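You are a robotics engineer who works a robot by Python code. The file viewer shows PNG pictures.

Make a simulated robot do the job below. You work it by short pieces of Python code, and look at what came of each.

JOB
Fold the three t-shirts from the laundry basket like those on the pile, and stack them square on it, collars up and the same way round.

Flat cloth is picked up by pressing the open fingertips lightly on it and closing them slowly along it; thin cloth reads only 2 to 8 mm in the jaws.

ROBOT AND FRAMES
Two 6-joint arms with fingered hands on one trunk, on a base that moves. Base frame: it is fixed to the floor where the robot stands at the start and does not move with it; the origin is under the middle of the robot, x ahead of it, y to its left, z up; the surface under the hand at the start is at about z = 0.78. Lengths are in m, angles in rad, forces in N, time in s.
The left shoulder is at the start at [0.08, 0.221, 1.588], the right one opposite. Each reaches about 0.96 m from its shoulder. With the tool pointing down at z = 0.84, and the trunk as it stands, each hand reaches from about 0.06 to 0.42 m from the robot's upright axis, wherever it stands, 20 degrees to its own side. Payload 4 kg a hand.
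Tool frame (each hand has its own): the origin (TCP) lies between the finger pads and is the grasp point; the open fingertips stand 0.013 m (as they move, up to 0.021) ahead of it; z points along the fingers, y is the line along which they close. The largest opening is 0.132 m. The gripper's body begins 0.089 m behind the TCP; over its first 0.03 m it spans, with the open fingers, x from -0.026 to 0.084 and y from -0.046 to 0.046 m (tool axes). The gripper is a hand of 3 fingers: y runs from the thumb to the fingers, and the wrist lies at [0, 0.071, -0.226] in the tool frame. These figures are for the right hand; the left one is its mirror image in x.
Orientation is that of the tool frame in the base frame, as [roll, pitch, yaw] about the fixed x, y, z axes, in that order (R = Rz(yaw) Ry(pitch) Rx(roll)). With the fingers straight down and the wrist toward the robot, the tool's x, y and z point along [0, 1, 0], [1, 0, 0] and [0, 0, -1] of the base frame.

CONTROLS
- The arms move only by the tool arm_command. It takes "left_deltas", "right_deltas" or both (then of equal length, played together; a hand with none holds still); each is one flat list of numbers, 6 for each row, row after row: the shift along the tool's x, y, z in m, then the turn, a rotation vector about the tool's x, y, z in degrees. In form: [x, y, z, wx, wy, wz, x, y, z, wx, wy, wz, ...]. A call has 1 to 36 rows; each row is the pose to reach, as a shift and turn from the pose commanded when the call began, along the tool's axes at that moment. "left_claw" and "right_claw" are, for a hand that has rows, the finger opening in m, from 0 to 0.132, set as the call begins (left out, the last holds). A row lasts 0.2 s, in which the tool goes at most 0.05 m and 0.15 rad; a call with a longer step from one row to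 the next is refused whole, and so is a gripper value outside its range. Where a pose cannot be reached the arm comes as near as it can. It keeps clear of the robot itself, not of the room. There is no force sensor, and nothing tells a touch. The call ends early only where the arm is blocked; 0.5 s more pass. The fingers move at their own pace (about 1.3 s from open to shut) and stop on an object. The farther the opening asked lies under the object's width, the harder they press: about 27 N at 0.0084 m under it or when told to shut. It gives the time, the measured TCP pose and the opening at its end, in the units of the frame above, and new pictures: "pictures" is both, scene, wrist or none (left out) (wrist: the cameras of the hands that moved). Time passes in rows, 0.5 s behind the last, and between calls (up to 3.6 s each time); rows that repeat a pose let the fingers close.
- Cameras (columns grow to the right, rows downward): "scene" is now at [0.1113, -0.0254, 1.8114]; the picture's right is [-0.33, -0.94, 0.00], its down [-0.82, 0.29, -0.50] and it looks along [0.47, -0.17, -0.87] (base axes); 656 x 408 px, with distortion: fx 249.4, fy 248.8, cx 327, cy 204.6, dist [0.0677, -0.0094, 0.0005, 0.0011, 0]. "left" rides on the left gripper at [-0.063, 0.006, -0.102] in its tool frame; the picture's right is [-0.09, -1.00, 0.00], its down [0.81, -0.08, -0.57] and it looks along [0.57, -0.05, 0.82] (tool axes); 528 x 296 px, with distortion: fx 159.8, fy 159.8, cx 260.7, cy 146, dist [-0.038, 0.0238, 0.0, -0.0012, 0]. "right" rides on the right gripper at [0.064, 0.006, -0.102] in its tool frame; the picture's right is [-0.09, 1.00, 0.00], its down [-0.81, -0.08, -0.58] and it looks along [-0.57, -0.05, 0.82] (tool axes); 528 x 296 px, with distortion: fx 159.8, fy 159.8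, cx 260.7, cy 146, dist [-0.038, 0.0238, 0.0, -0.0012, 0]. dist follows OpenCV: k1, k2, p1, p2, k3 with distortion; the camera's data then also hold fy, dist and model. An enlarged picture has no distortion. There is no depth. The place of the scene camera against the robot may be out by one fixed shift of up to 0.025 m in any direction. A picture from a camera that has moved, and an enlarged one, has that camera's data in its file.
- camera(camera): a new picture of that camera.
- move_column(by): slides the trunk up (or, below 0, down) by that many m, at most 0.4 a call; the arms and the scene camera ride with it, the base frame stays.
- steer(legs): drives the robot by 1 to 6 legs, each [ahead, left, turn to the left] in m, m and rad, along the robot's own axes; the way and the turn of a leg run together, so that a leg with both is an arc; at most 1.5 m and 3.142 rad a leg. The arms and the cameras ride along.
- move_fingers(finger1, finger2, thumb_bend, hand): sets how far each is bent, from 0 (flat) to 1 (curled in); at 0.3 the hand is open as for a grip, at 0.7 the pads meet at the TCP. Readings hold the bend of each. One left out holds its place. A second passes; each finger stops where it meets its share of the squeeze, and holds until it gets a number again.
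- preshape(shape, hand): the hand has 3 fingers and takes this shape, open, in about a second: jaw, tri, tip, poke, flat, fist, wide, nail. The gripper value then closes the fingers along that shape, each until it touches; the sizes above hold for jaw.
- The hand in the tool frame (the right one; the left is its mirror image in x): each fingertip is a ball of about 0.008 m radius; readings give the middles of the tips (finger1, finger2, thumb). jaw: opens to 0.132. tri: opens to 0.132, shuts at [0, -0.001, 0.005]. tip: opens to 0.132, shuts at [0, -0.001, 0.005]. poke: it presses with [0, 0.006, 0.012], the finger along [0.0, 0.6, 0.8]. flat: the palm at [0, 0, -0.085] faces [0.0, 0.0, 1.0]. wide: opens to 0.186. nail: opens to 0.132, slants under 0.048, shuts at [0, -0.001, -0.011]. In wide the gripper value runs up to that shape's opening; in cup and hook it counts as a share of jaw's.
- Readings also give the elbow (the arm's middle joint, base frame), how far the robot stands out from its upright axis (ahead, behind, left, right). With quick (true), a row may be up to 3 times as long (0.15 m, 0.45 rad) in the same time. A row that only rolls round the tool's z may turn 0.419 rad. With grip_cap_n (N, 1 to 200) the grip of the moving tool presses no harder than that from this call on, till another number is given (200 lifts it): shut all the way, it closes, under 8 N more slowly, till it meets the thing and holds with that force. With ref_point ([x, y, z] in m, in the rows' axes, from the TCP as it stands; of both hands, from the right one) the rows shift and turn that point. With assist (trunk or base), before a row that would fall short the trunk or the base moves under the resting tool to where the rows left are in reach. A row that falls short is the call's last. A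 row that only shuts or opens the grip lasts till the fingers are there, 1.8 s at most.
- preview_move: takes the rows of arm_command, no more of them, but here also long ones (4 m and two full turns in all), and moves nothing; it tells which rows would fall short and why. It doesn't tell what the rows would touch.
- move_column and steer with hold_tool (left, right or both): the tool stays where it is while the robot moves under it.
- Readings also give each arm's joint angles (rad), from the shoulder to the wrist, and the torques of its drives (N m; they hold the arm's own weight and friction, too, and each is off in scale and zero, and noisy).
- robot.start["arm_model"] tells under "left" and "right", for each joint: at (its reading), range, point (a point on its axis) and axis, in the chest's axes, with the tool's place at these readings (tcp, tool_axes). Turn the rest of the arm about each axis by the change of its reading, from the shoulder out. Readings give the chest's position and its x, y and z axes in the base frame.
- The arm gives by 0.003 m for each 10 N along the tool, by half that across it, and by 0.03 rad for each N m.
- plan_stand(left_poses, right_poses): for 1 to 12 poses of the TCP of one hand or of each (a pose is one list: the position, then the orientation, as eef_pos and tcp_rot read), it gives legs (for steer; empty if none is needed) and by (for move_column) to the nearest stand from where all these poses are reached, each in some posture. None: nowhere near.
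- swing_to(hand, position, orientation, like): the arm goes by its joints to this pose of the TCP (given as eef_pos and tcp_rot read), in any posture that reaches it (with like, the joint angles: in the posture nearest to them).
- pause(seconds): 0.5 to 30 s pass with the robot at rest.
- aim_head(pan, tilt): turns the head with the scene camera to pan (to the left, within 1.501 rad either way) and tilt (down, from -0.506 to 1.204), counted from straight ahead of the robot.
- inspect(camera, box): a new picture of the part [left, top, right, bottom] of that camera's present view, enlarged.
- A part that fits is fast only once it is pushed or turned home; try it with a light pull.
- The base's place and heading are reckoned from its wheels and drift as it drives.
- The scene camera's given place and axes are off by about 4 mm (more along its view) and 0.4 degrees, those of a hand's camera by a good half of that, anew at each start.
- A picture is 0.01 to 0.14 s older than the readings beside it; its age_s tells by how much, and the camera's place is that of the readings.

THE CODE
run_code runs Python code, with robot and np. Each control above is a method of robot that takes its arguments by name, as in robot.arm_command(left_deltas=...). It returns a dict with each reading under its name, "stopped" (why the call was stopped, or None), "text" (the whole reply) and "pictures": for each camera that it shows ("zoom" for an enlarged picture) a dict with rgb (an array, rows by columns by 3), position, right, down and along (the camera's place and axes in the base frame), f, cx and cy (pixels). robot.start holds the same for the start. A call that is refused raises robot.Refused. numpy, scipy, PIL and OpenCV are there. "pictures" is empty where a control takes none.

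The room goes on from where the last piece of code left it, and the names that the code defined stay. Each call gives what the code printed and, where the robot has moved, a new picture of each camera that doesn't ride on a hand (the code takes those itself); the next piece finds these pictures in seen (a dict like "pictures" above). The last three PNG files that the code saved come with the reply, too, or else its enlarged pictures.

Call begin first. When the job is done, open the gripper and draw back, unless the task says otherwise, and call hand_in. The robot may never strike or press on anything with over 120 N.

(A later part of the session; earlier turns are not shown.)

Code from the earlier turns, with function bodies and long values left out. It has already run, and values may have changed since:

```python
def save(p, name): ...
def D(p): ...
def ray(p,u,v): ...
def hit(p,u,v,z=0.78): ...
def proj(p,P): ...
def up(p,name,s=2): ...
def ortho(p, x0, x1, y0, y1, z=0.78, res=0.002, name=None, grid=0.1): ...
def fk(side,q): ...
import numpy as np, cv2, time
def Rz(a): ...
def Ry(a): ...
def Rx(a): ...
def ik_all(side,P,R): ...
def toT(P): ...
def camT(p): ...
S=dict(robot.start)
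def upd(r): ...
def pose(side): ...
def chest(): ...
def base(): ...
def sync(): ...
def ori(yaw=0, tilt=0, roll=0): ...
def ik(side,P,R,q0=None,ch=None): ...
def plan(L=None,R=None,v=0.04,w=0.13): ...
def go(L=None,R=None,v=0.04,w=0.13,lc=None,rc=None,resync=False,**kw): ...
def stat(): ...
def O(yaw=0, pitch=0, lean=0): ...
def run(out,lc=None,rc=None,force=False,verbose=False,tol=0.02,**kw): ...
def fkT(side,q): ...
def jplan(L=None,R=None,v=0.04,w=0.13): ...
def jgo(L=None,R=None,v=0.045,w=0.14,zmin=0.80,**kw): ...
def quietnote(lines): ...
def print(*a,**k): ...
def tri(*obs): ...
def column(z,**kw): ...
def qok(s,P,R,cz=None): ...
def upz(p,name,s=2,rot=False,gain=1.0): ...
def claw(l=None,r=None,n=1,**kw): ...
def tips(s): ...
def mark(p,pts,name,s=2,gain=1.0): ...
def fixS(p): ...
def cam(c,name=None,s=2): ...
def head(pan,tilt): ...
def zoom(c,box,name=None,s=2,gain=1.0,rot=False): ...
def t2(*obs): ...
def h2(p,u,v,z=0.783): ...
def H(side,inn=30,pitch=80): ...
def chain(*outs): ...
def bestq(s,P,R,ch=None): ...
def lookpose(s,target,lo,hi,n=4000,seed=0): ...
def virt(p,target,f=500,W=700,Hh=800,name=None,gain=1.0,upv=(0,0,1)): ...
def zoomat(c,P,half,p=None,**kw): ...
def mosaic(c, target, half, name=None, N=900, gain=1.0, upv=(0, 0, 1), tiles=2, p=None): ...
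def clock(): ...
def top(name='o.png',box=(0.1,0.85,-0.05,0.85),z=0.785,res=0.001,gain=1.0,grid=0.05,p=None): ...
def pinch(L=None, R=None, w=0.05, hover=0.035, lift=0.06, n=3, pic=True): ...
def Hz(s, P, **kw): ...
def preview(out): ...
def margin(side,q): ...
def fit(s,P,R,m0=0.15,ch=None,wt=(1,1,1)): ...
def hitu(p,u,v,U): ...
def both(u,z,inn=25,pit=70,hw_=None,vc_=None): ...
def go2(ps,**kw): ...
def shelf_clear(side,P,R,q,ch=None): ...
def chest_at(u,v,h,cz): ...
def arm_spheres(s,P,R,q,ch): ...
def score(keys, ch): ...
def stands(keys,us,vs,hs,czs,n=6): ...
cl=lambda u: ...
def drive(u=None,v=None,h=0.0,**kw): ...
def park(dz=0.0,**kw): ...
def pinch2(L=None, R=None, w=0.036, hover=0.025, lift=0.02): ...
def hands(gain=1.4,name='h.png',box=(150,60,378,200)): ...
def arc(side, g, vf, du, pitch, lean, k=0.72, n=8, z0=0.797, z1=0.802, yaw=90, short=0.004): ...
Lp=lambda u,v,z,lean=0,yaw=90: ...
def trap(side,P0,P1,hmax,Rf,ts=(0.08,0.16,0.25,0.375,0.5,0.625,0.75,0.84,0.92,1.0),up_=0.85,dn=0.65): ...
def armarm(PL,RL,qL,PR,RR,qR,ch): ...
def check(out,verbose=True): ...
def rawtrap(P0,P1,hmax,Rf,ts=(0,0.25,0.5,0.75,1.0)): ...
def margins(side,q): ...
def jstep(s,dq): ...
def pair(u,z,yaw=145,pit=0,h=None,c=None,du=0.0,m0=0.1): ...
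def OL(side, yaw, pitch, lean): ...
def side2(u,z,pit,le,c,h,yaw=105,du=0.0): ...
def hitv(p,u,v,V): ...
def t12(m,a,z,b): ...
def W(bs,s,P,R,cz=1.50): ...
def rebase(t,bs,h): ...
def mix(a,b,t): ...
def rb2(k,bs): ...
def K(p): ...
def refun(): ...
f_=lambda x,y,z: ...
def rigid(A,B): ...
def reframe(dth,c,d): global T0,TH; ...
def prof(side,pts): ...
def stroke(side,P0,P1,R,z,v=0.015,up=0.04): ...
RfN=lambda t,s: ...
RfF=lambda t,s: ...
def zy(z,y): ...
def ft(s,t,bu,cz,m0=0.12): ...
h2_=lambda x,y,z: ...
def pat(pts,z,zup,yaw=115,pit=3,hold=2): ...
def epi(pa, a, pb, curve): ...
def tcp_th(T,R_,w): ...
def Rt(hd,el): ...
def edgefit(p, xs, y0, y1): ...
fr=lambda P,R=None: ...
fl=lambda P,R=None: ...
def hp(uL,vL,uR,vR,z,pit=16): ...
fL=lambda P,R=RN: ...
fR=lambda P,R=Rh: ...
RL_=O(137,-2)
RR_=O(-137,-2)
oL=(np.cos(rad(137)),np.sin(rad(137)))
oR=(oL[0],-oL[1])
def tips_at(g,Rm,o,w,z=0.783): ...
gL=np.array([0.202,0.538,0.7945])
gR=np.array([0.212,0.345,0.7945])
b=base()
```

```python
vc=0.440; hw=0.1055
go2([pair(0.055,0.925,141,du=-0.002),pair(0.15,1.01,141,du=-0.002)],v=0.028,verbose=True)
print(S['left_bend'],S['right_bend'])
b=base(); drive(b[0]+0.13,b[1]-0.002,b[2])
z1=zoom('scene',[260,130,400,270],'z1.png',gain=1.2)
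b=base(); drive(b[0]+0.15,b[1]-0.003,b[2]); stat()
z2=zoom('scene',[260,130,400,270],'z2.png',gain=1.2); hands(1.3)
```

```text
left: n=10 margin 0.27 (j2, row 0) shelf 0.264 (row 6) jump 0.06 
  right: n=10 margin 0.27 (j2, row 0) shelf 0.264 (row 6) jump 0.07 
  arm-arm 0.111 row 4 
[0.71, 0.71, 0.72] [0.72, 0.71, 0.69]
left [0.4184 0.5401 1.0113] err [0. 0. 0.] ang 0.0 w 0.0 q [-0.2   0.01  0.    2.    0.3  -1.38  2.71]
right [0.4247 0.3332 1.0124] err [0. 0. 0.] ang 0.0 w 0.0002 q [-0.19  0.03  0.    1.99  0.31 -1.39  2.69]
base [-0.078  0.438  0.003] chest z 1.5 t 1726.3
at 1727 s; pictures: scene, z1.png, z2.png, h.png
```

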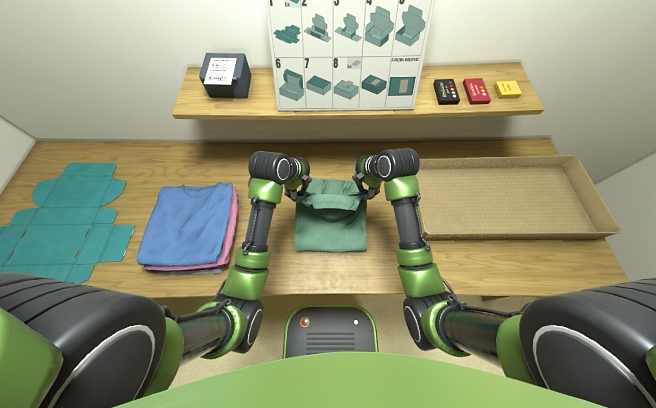

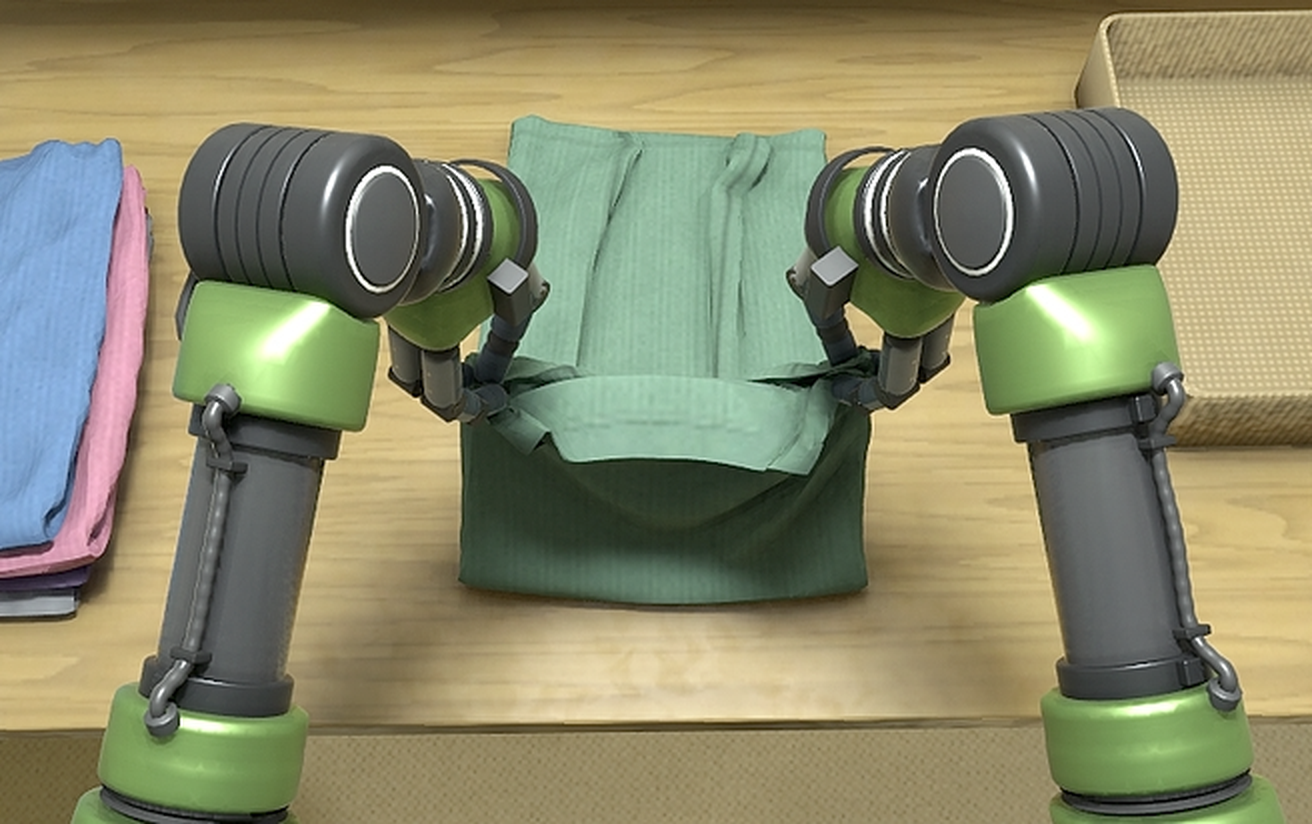

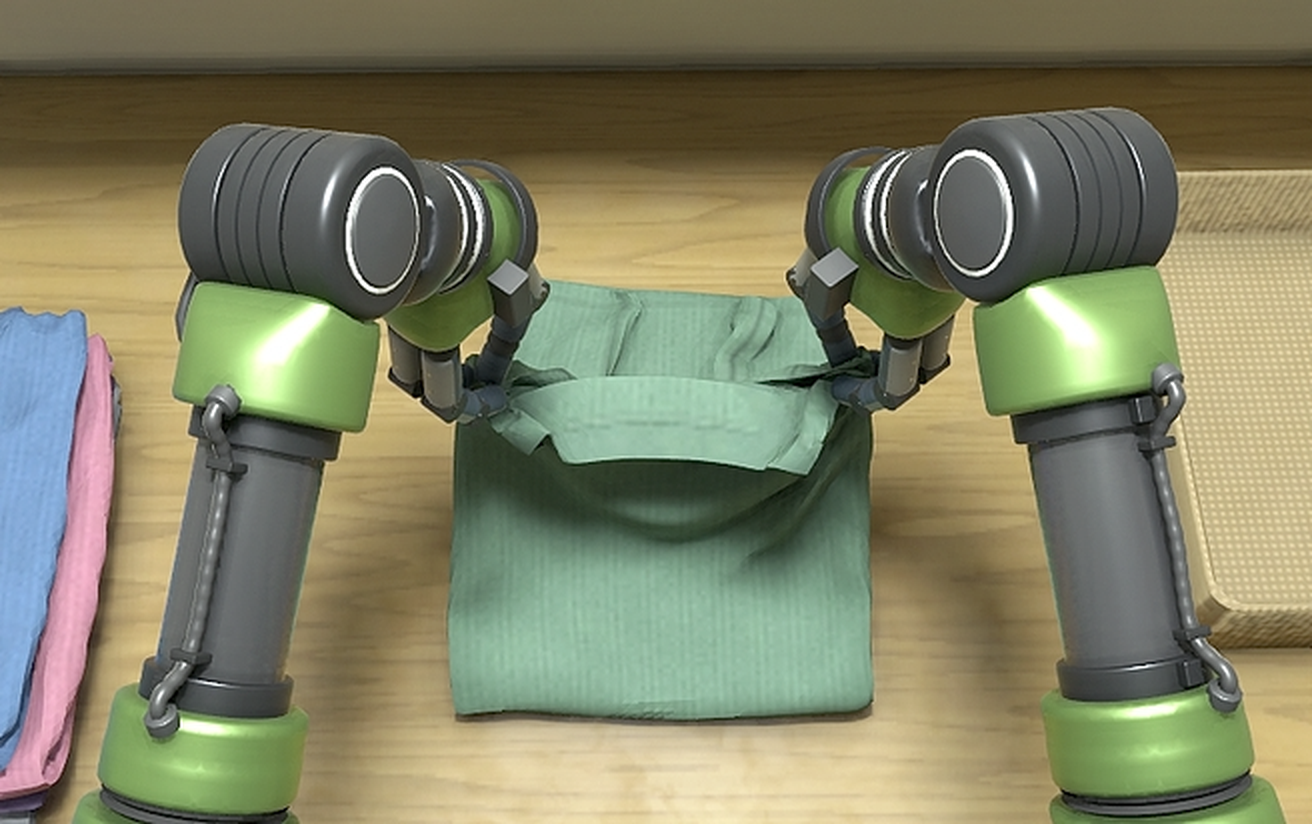

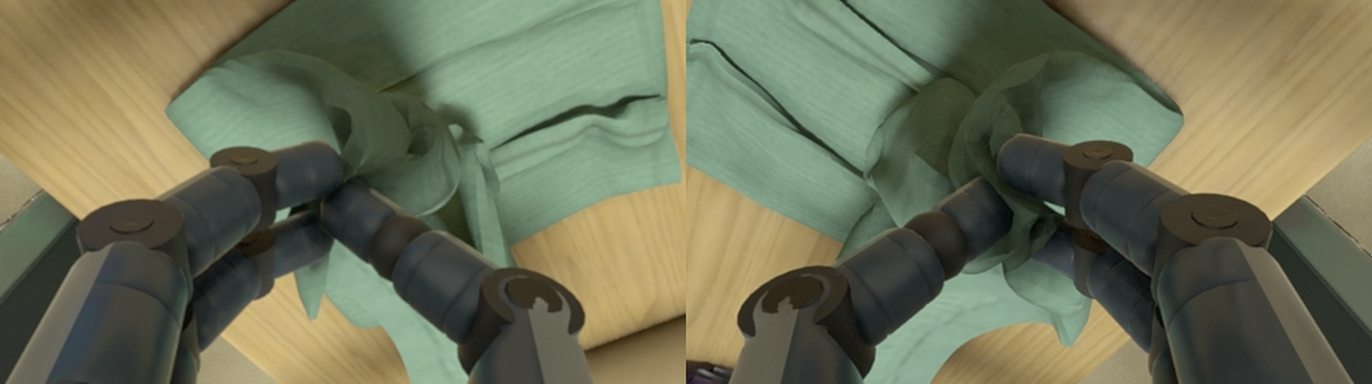

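```python
print('hem',[hit(z1,x/2,y/2,0.788).round(3) for x,y in ((513,121),(680,135),(826,133))],[hit(z2,x/2,y/2,0.788).round(3) for x,y in ((560,283),(700,296),(790,297))])
print('fold',[hit(z2,x/2,y/2,0.795).round(3) for x,y in ((455,712),(872,705))])
vc=0.434; hw=0.105
go2([pair(0.50,0.93,143),pair(0.555,0.86,143)],v=0.025,verbose=True)
zt=top(gain=1.1,box=(0.2,0.72,0.2,0.66),res=0.0006,z=0.795); hands(1.3)
```

```text
hem [array([0.626, 0.555, 0.788]), array([0.612, 0.422, 0.788]), array([0.615, 0.307, 0.788])] [array([0.623, 0.514, 0.788]), array([0.612, 0.409, 0.788]), array([0.612, 0.342, 0.788])]
fold [array([0.292, 0.57 , 0.795]), array([0.298, 0.302, 0.795])]
  left: n=9 margin 0.32 (j6, row 0) shelf 0.075 (row 8) jump 0.13 
  right: n=9 margin 0.33 (j6, row 0) shelf 0.075 (row 8) jump 0.13 
  arm-arm 0.108 row 0
at 1729 s; pictures: scene, o.png, h.png
```

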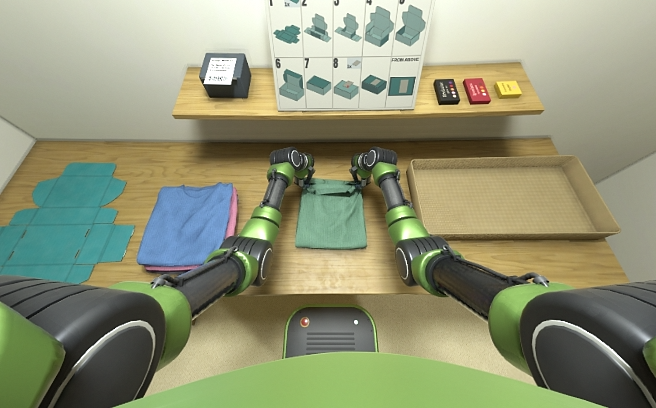

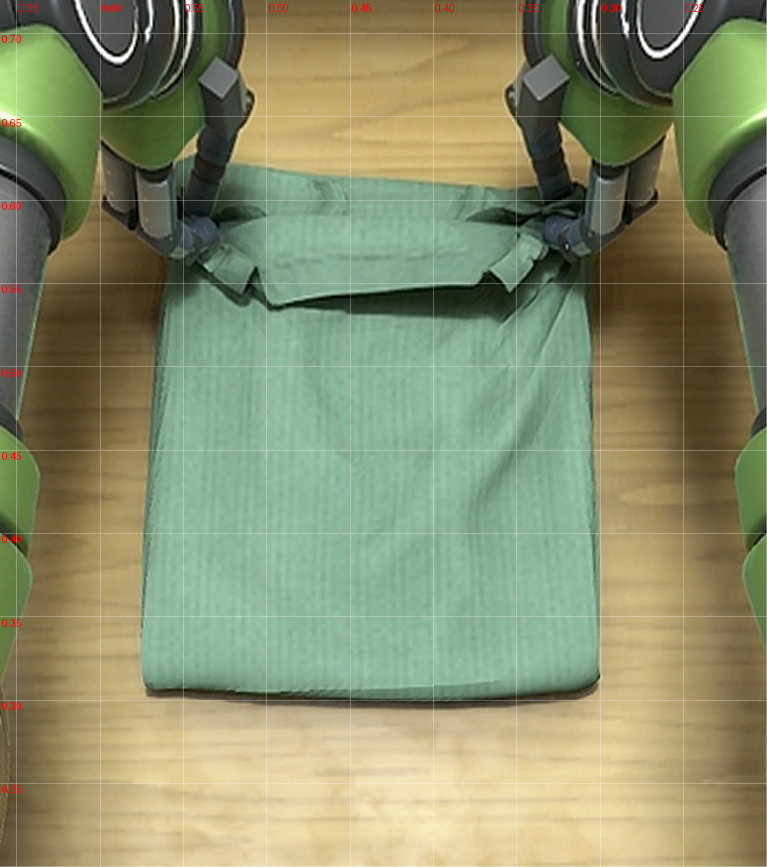

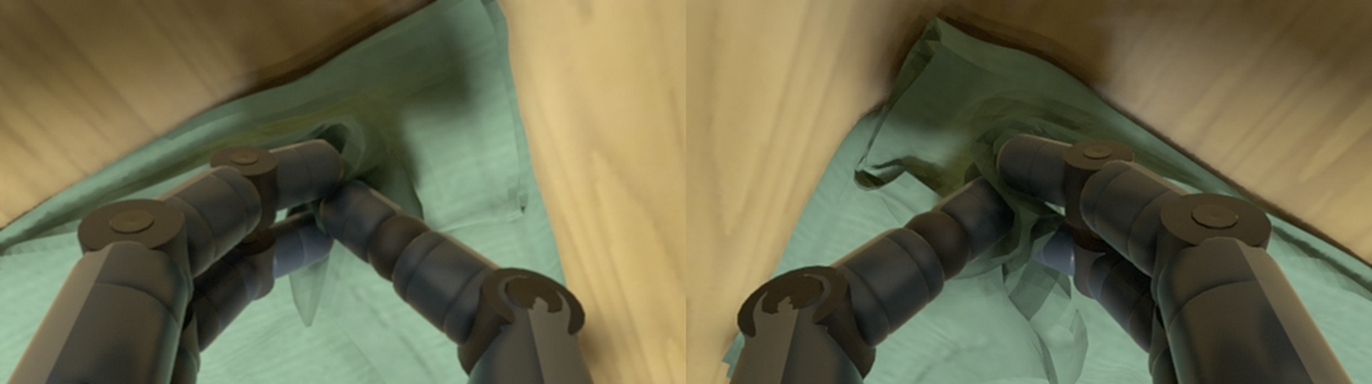

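```python
vc=0.433; hw=0.105
go2([pair(0.574,0.828,143,du=0.002),pair(0.579,0.816,143,du=0.002)],v=0.012,verbose=True)
claw(0.028,0.028,n=3)
z1=zoom('scene',[285,155,380,225],'z1.png',gain=1.2); hands(1.3)
```

```text
left: n=6 margin 0.56 (j6, row 0) shelf 0.066 (row 3) jump 0.08 
  right: n=6 margin 0.56 (j6, row 0) shelf 0.070 (row 3) jump 0.07 
  arm-arm 0.110 row 0
at 1734 s; pictures: scene, z1.png, h.png
```

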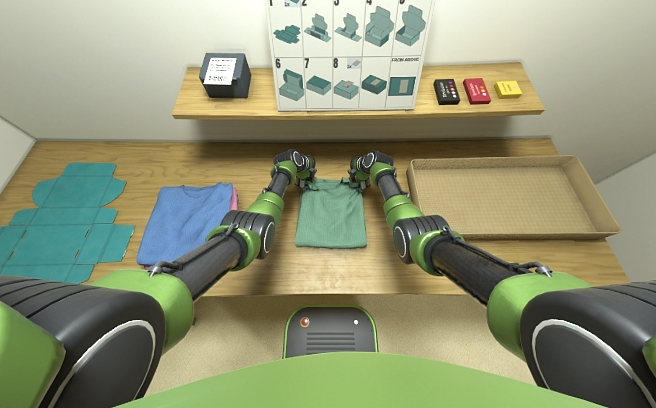

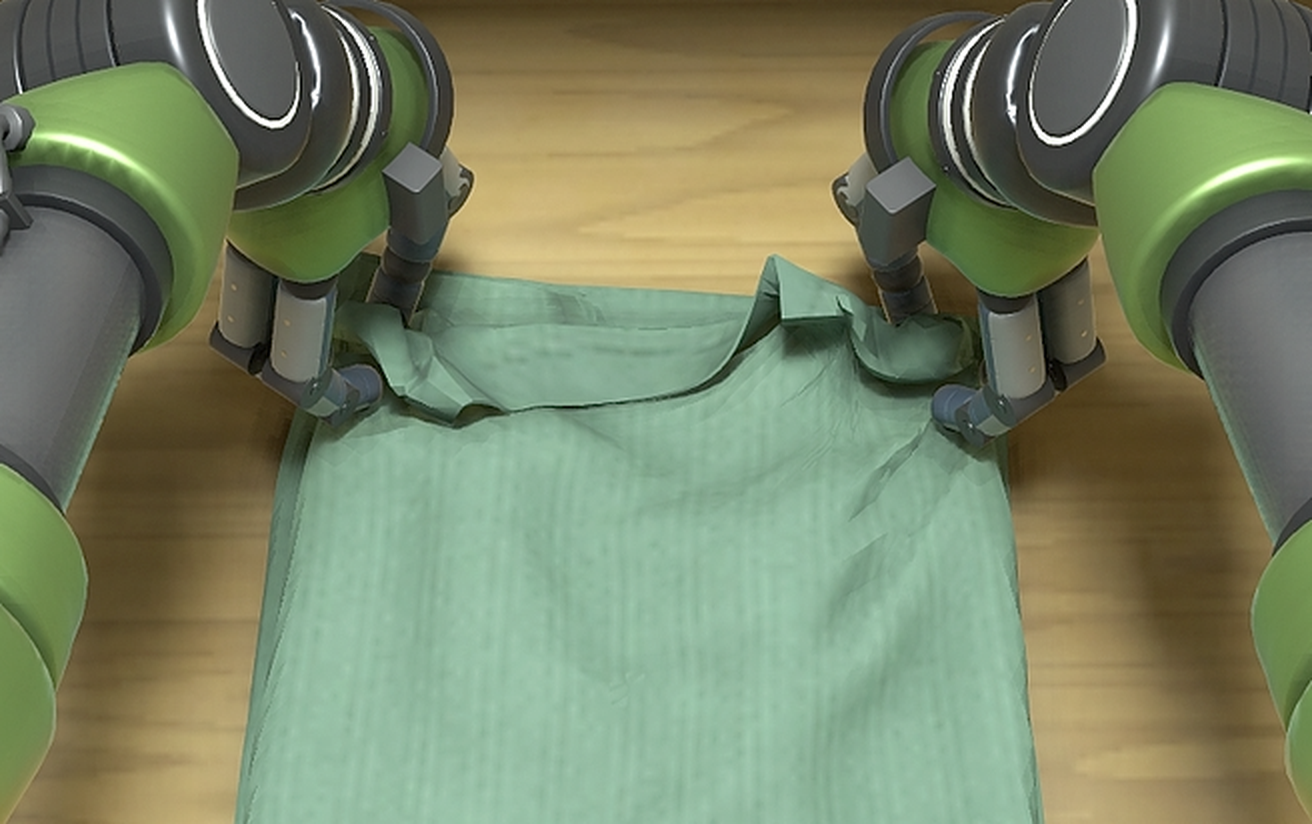

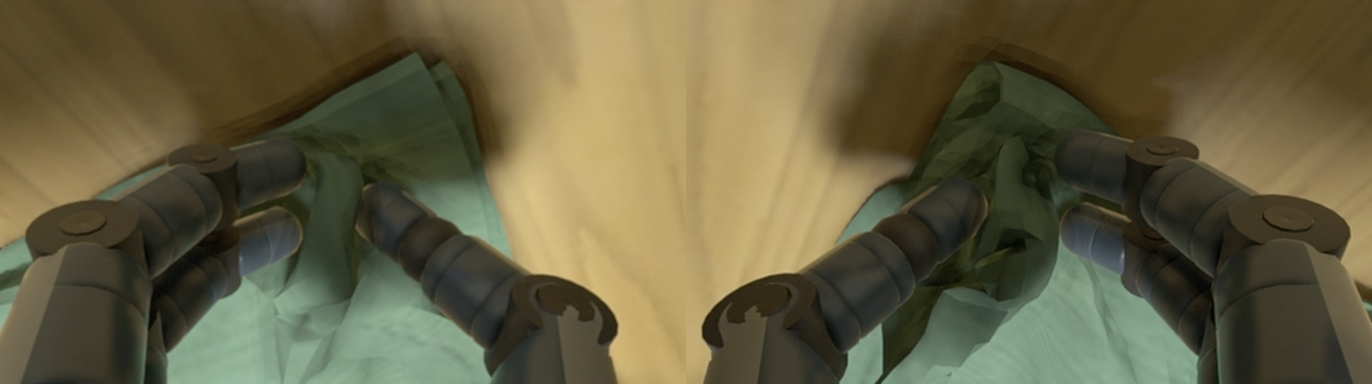

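```python
rows=[pair(0.598,0.817,143,3,h=0.100,du=0.002),pair(0.622,0.817,143,9,h=0.100,du=0.002),pair(0.645,0.817,143,15,h=0.102,du=0.002)]
o=plan([r[0] for r in rows],[r[1] for r in rows],0.012,0.13); print(check(o))
```

```text
left: n=6 margin 0.36 (j3, row 5) shelf 0.064 (row 1) jump 0.45 
  right: n=6 margin 0.37 (j3, row 5) shelf 0.067 (row 1) jump 0.25 
  arm-arm 0.100 row 1 
True
at 1734 s; pictures: none, as the robot has not moved
```

```python
run(o)
z1=zoom('scene',[285,150,380,220],'z1.png',gain=1.2); hands(1.3); stat()
```

```text
left [0.6477 0.5348 0.8142] err [ 0.0007 -0.0002 -0.0028] ang 0.003 w 0.0147 q [-0.14  0.6   0.    0.46  1.35 -0.32  1.37]
right [0.6466 0.3305 0.8145] err [ 0.0036 -0.0005 -0.0025] ang 0.004 w 0.0247 q [-0.12  0.63  0.    0.43  1.07 -0.36  1.66]
base [-0.078  0.438  0.003] chest z 1.5002 t 1735.5
at 1736 s; pictures: scene, z1.png, h.png
```

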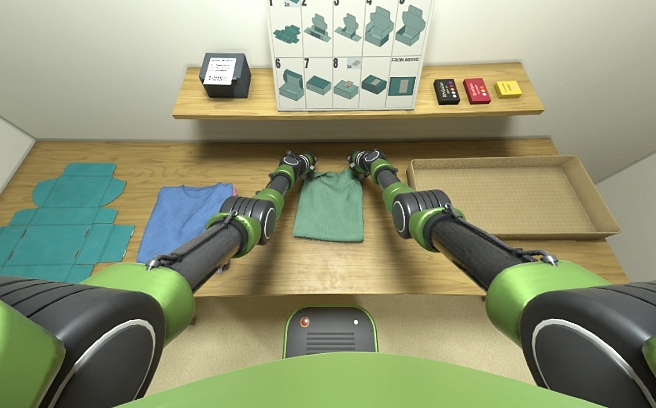

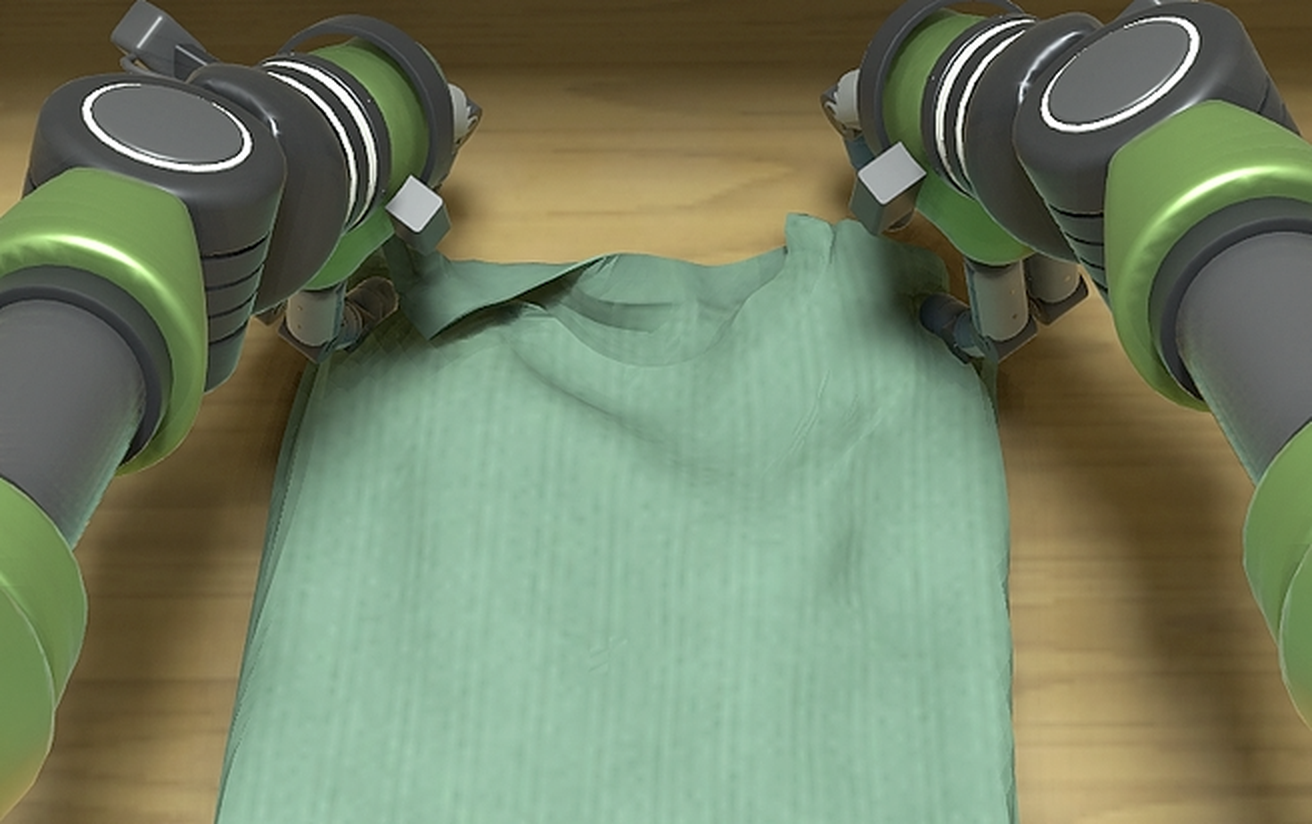

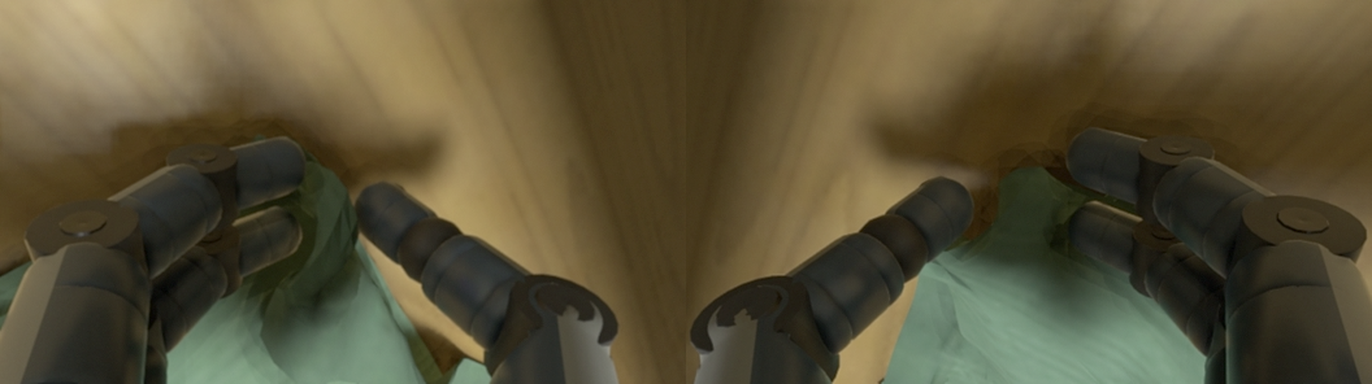

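```python
claw(0.05,0.04,n=3); print(S['left_width'],S['right_width'],S['left_bend'],S['right_bend'])
rows=[pair(0.652,0.835,143,20,h=0.108,du=0.002),pair(0.645,0.865,140,27,h=0.13)]
o=plan([r[0] for r in rows],[r[1] for r in rows],0.015,0.13); print(check(o)); run(o)
z1=zoom('scene',[285,150,380,220],'z1.png',gain=1.2); hands(1.3); stat()
```

```text
0.0502 0.039 [0.55, 0.54, 0.55] [0.58, 0.58, 0.58]
  left: n=5 margin 0.45 (j3, row 0) shelf 0.075 (row 1) jump 0.17 
  right: n=5 margin 0.52 (j3, row 0) shelf 0.079 (row 0) jump 0.12 
  arm-arm 0.113 row 0 
True
left [0.646  0.5651 0.8628] err [ 0.001   0.0021 -0.0022] ang 0.006 w 0.0505 q [-0.1   0.37  0.    0.94  0.96 -0.42  1.7 ]
right [0.6462 0.3033 0.8648] err [ 0.0012  0.0003 -0.0002] ang 0.005 w 0.0389 q [-0.08  0.36  0.    0.97  0.95 -0.44  1.71]
base [-0.078  0.438  0.003] chest z 1.5002 t 1739.8
at 1740 s; pictures: scene, z1.png, h.png
```

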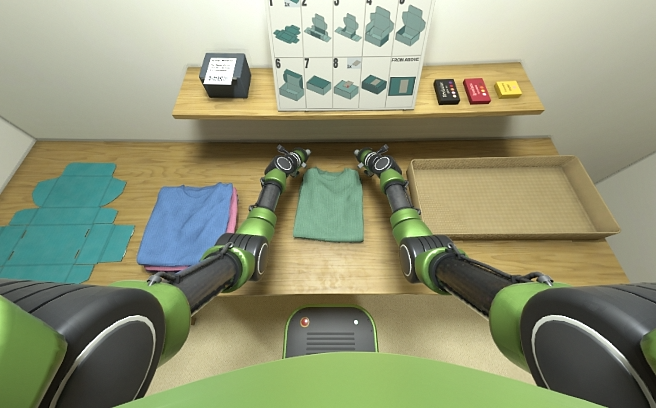

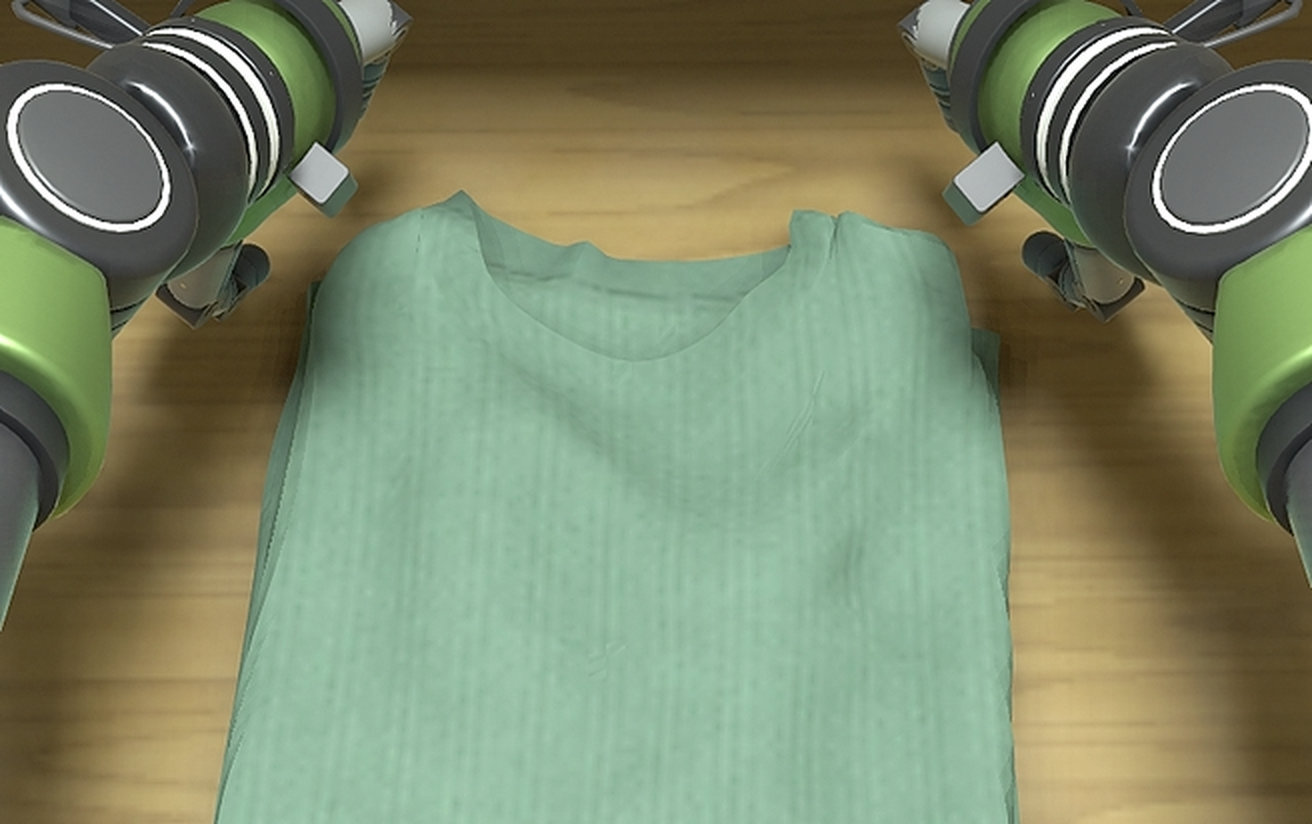

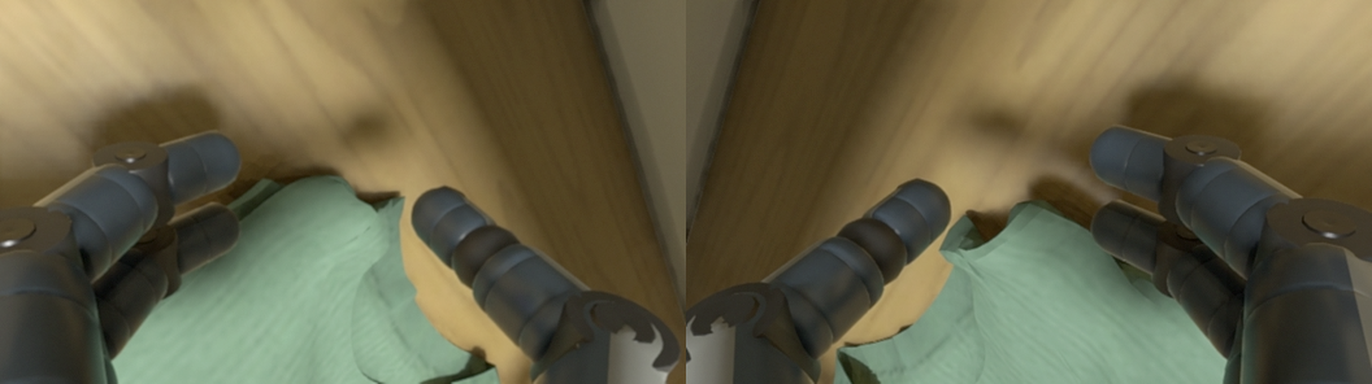

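```python
go(L=[fit('left',[0.52,0.70,0.97],O(110,35))],R=[fit('right',[0.52,0.17,0.97],O(-110,35))],v=0.045,lc=0.056,rc=0.056,verbose=True)
column(1.40)
zt=top(gain=1.0,box=(0.27,0.75,0.22,0.66),res=0.0005,z=0.80); stat()
```

```text
left: n=5 margin 0.59 (j2, row 4) shelf 0.067 (row 2) jump 0.18 
  right: n=5 margin 0.58 (j2, row 4) shelf 0.067 (row 2) jump 0.18 
  arm-arm 0.213 row 0 
left [0.5198 0.6971 0.8705] err [0. 0. 0.] ang 0.0 w 0.0553 q [ 0.28  0.    0.    1.73  0.93 -1.22  1.32]
right [0.5197 0.1714 0.8711] err [0. 0. 0.] ang 0.0 w 0.0551 q [ 0.3   0.    0.    1.73  0.94 -1.24  1.31]
base [-0.078  0.438  0.003] chest z 1.3989 t 1743.3
at 1743 s; pictures: scene, o.png
```

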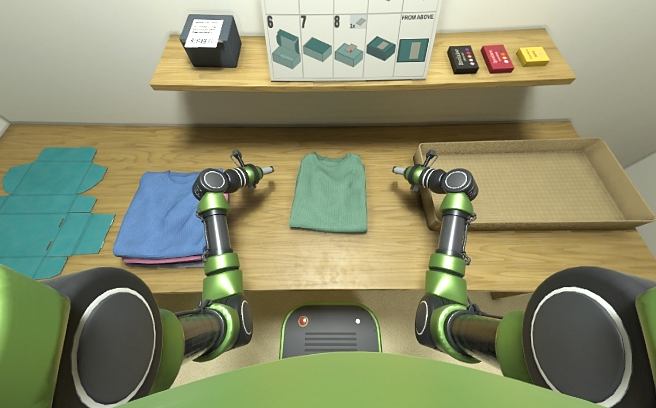

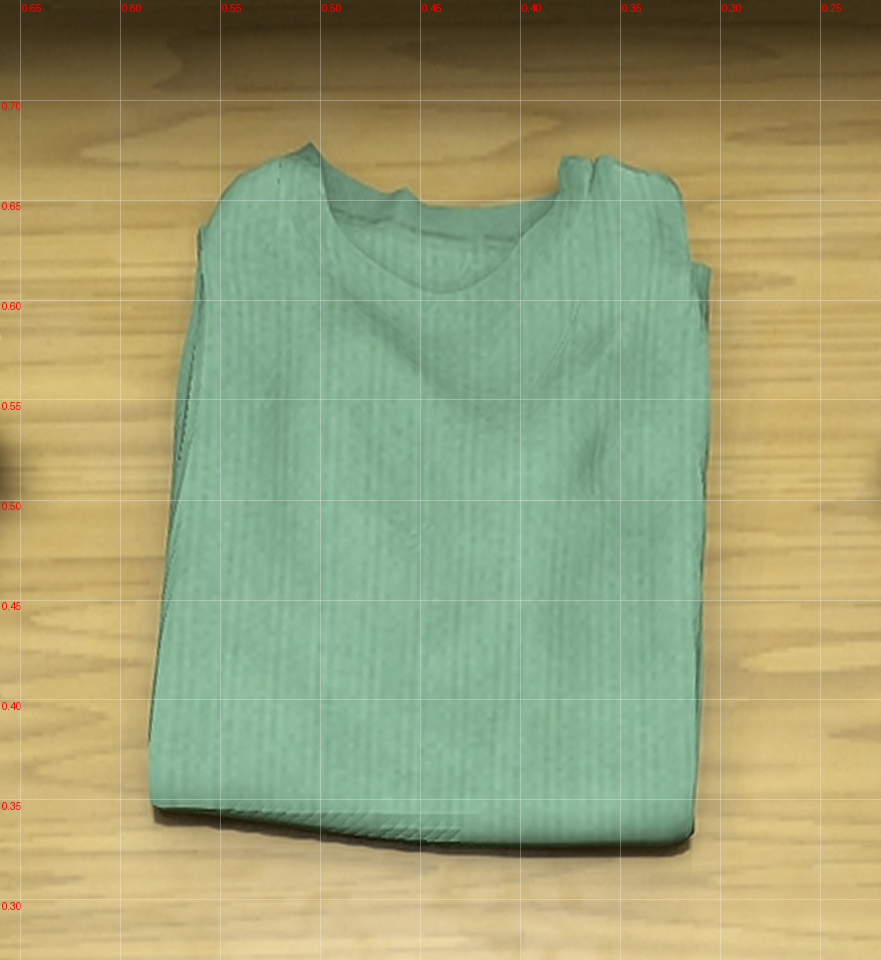

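```python
gL=(0.602,0.529); gR=(0.590,0.341)
go(L=([0.575,0.575,0.872],O(100,12)),R=([0.565,0.295,0.872],O(-100,12)),v=0.045,verbose=True)
pinch2(L=([*gL,0.797],O(93,4,-6),(0.05,1)),R=([*gR,0.797],O(-97,4,6),(-0.05,-1)),w=0.056,hover=0.03,lift=0)
go(L=([0.597,0.536,0.84],OL('left',97,12,15)),R=([0.586,0.334,0.84],OL('right',99,12,15)),v=0.012,verbose=True)
hands(1.2); z1=zoom('scene',[270,130,400,250],'z1.png'); print(S['left_width'],S['right_width'],S['left_bend'],S['right_bend'])
```

```text
left: n=4 margin 0.59 (j5, row 3) shelf 0.057 (row 3) jump 0.13 
  right: n=4 margin 0.57 (j5, row 3) shelf 0.066 (row 3) jump 0.12 
  arm-arm 0.180 row 3 
left down [0.0016 0.0011 0.0004] 0.056
right down [ 0.0017 -0.0011  0.0029] 0.0557
left shut 0.0137 [0.67, 0.62, 0.66]
right shut 0.0235 [0.66, 0.48, 0.68]
  left: n=4 margin 0.65 (j5, row 3) shelf 0.051 (row 0) jump 0.10 
  right: n=4 margin 0.65 (j5, row 3) shelf 0.061 (row 0) jump 0.08 
  arm-arm 0.123 row 0 
0.005 0.0024 [0.72, 0.73, 0.64] [0.66, 0.63, 0.72]
at 1752 s; pictures: scene, h.png, z1.png
```

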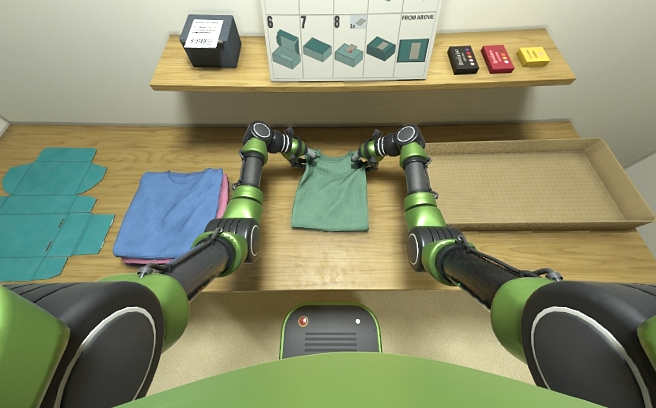

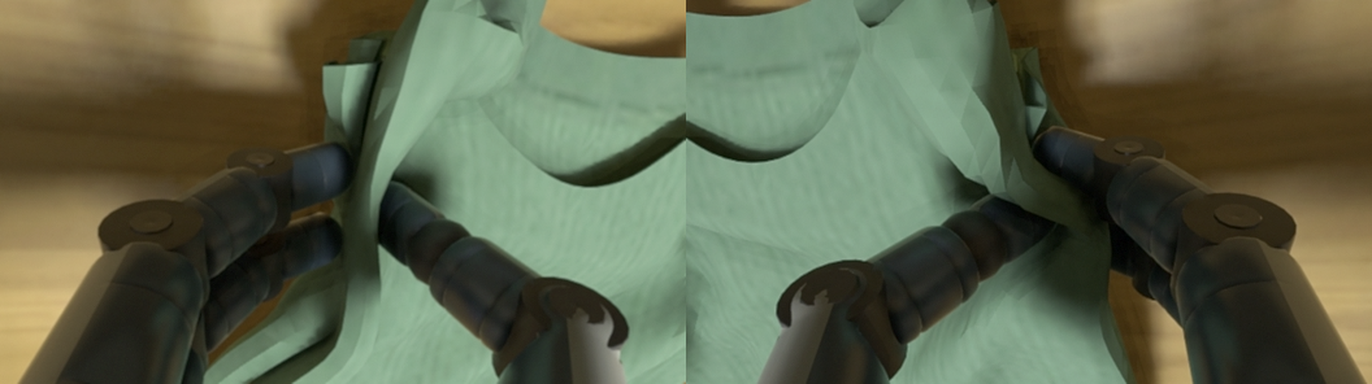

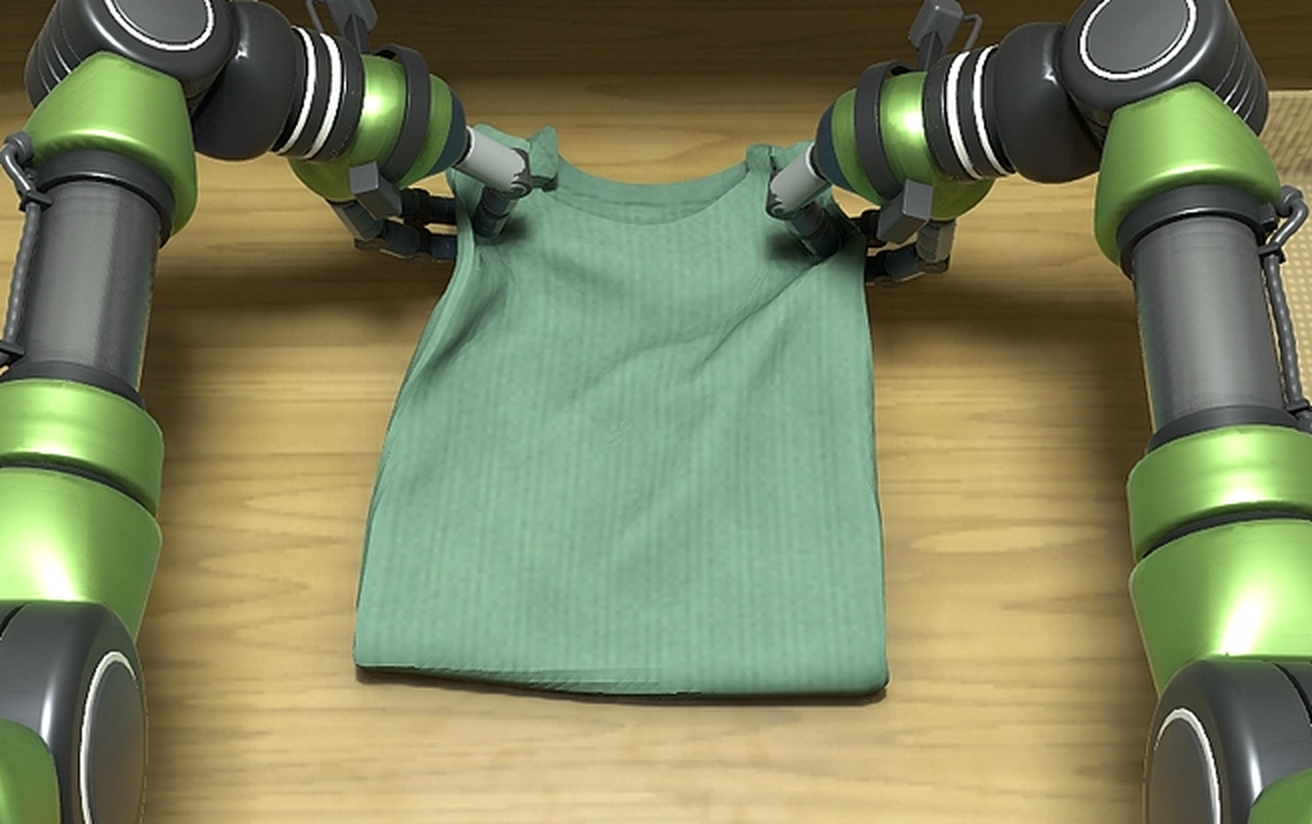

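```python
hw=0.104; vc=0.436
go2([side2(0.553,0.92,22,18,vc,hw,du=0.004)],v=0.02,verbose=True)
cam('left','l.png'); cam('right','r.png'); z1=zoom('scene',[260,120,400,260],'z1.png'); print(S['left_width'],S['right_width'],S['left_bend'],S['right_bend'])
```

```text
left: n=5 margin 0.64 (j5, row 1) shelf 0.061 (row 0) jump 0.11 
  right: n=5 margin 0.63 (j5, row 2) shelf 0.071 (row 4) jump 0.10 
  arm-arm 0.145 row 0 
0.0051 0.0005 [0.73, 0.73, 0.63] [0.66, 0.63, 0.7]
at 1754 s; pictures: scene, l.png, r.png, z1.png
```

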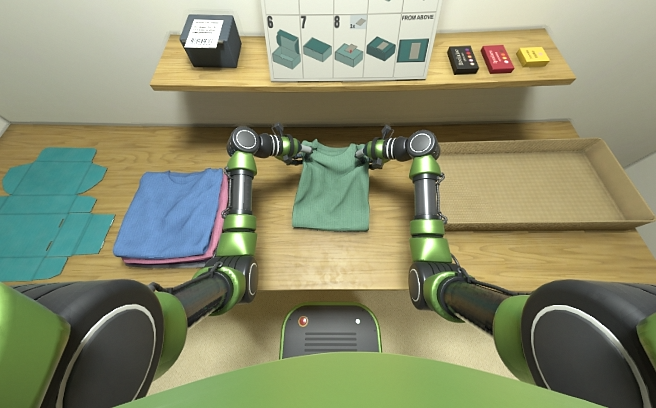

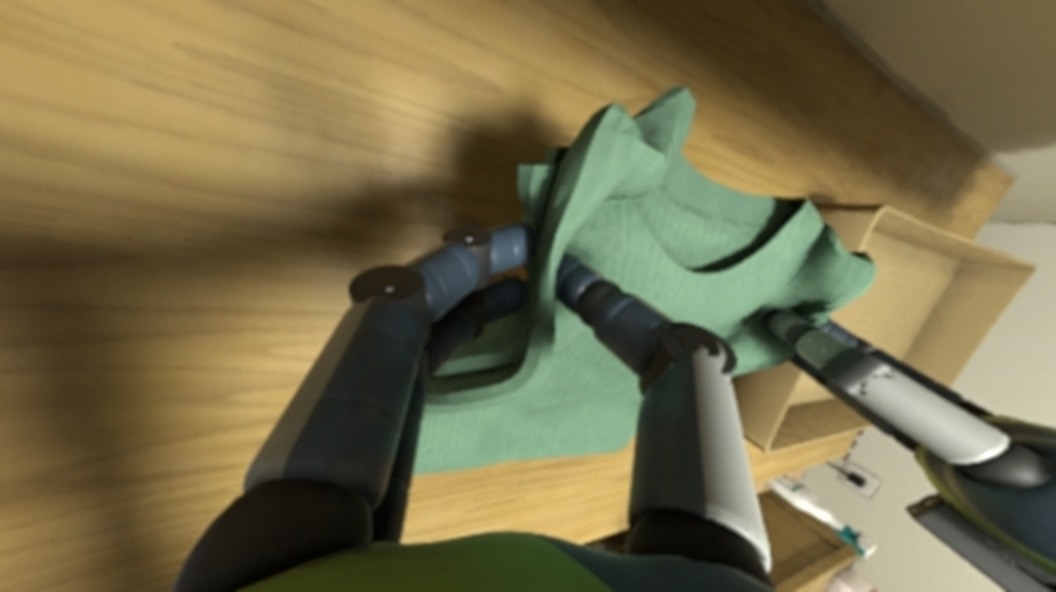

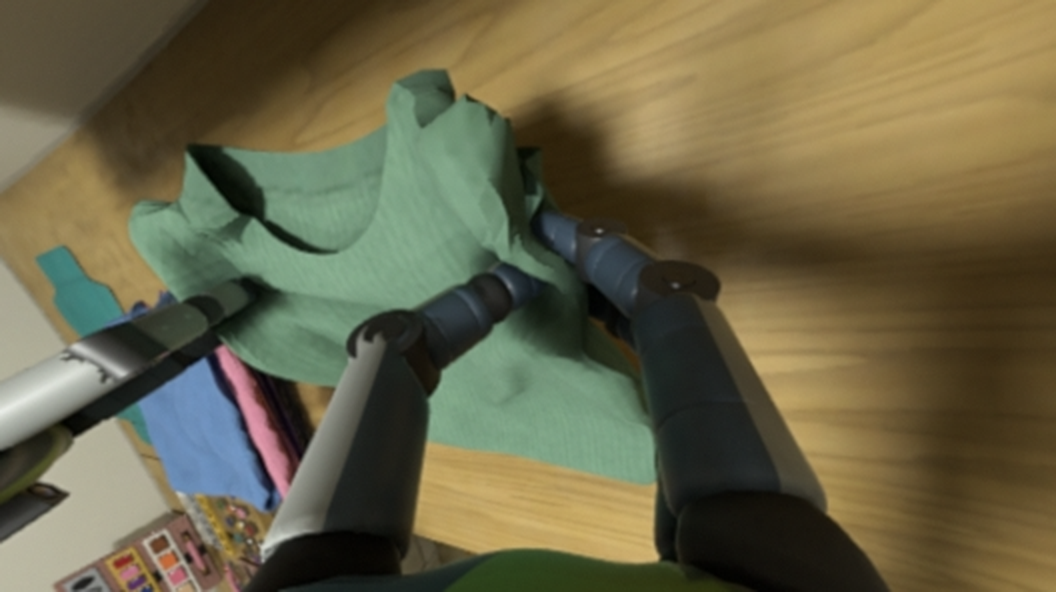

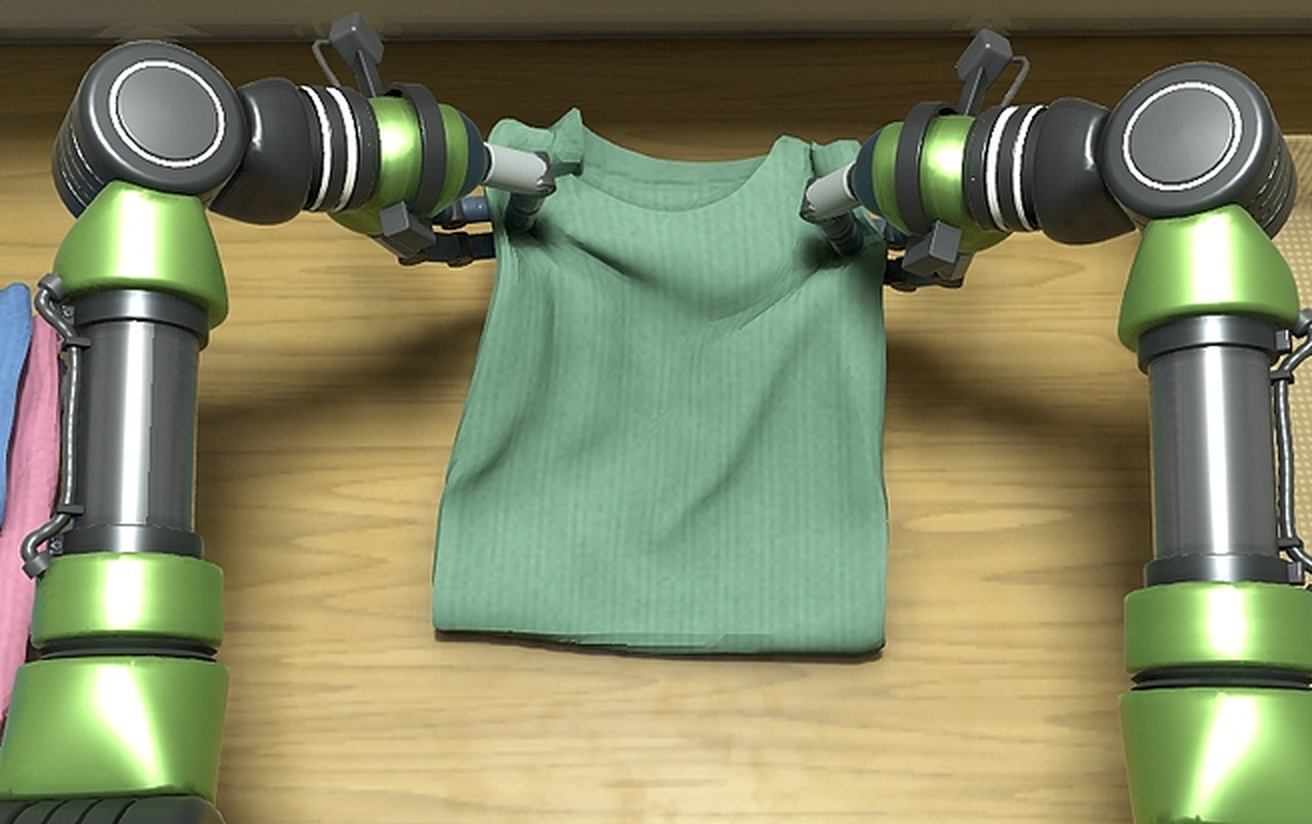

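```python
hw=0.107; vc=0.440
go2([side2(0.47,1.03,32,14,vc,hw,du=0.002),side2(0.41,1.205,40,10,vc,hw)],v=0.025,verbose=True)
z1=zoom('scene',[250,100,410,260],'z1.png'); print(S['left_width'],S['right_width'],S['left_bend'],S['right_bend']); hands(1.2); stat()
```

```text
left: n=14 margin 0.09 (j3, row 13) shelf 0.063 (row 0) jump 0.10 
  right: n=14 margin 0.09 (j3, row 13) shelf 0.068 (row 0) jump 0.10 
  arm-arm 0.153 row 0 
0.0051 0.0005 [0.73, 0.73, 0.63] [0.66, 0.63, 0.7]
left [0.4118 0.5489 1.2048] err [ 0.0018  0.0019 -0.0002] ang 0.004 w 0.0051 q [ 0.06  0.35  0.    2.48  1.11 -1.92  2.33]
right [0.4089 0.3328 1.2011] err [-0.0011 -0.0002 -0.0039] ang 0.009 w 0.0005 q [ 0.05  0.34  0.    2.49  1.09 -1.91  2.33]
base [-0.078  0.438  0.003] chest z 1.3991 t 1757.0
at 1758 s; pictures: scene, z1.png, h.png
```

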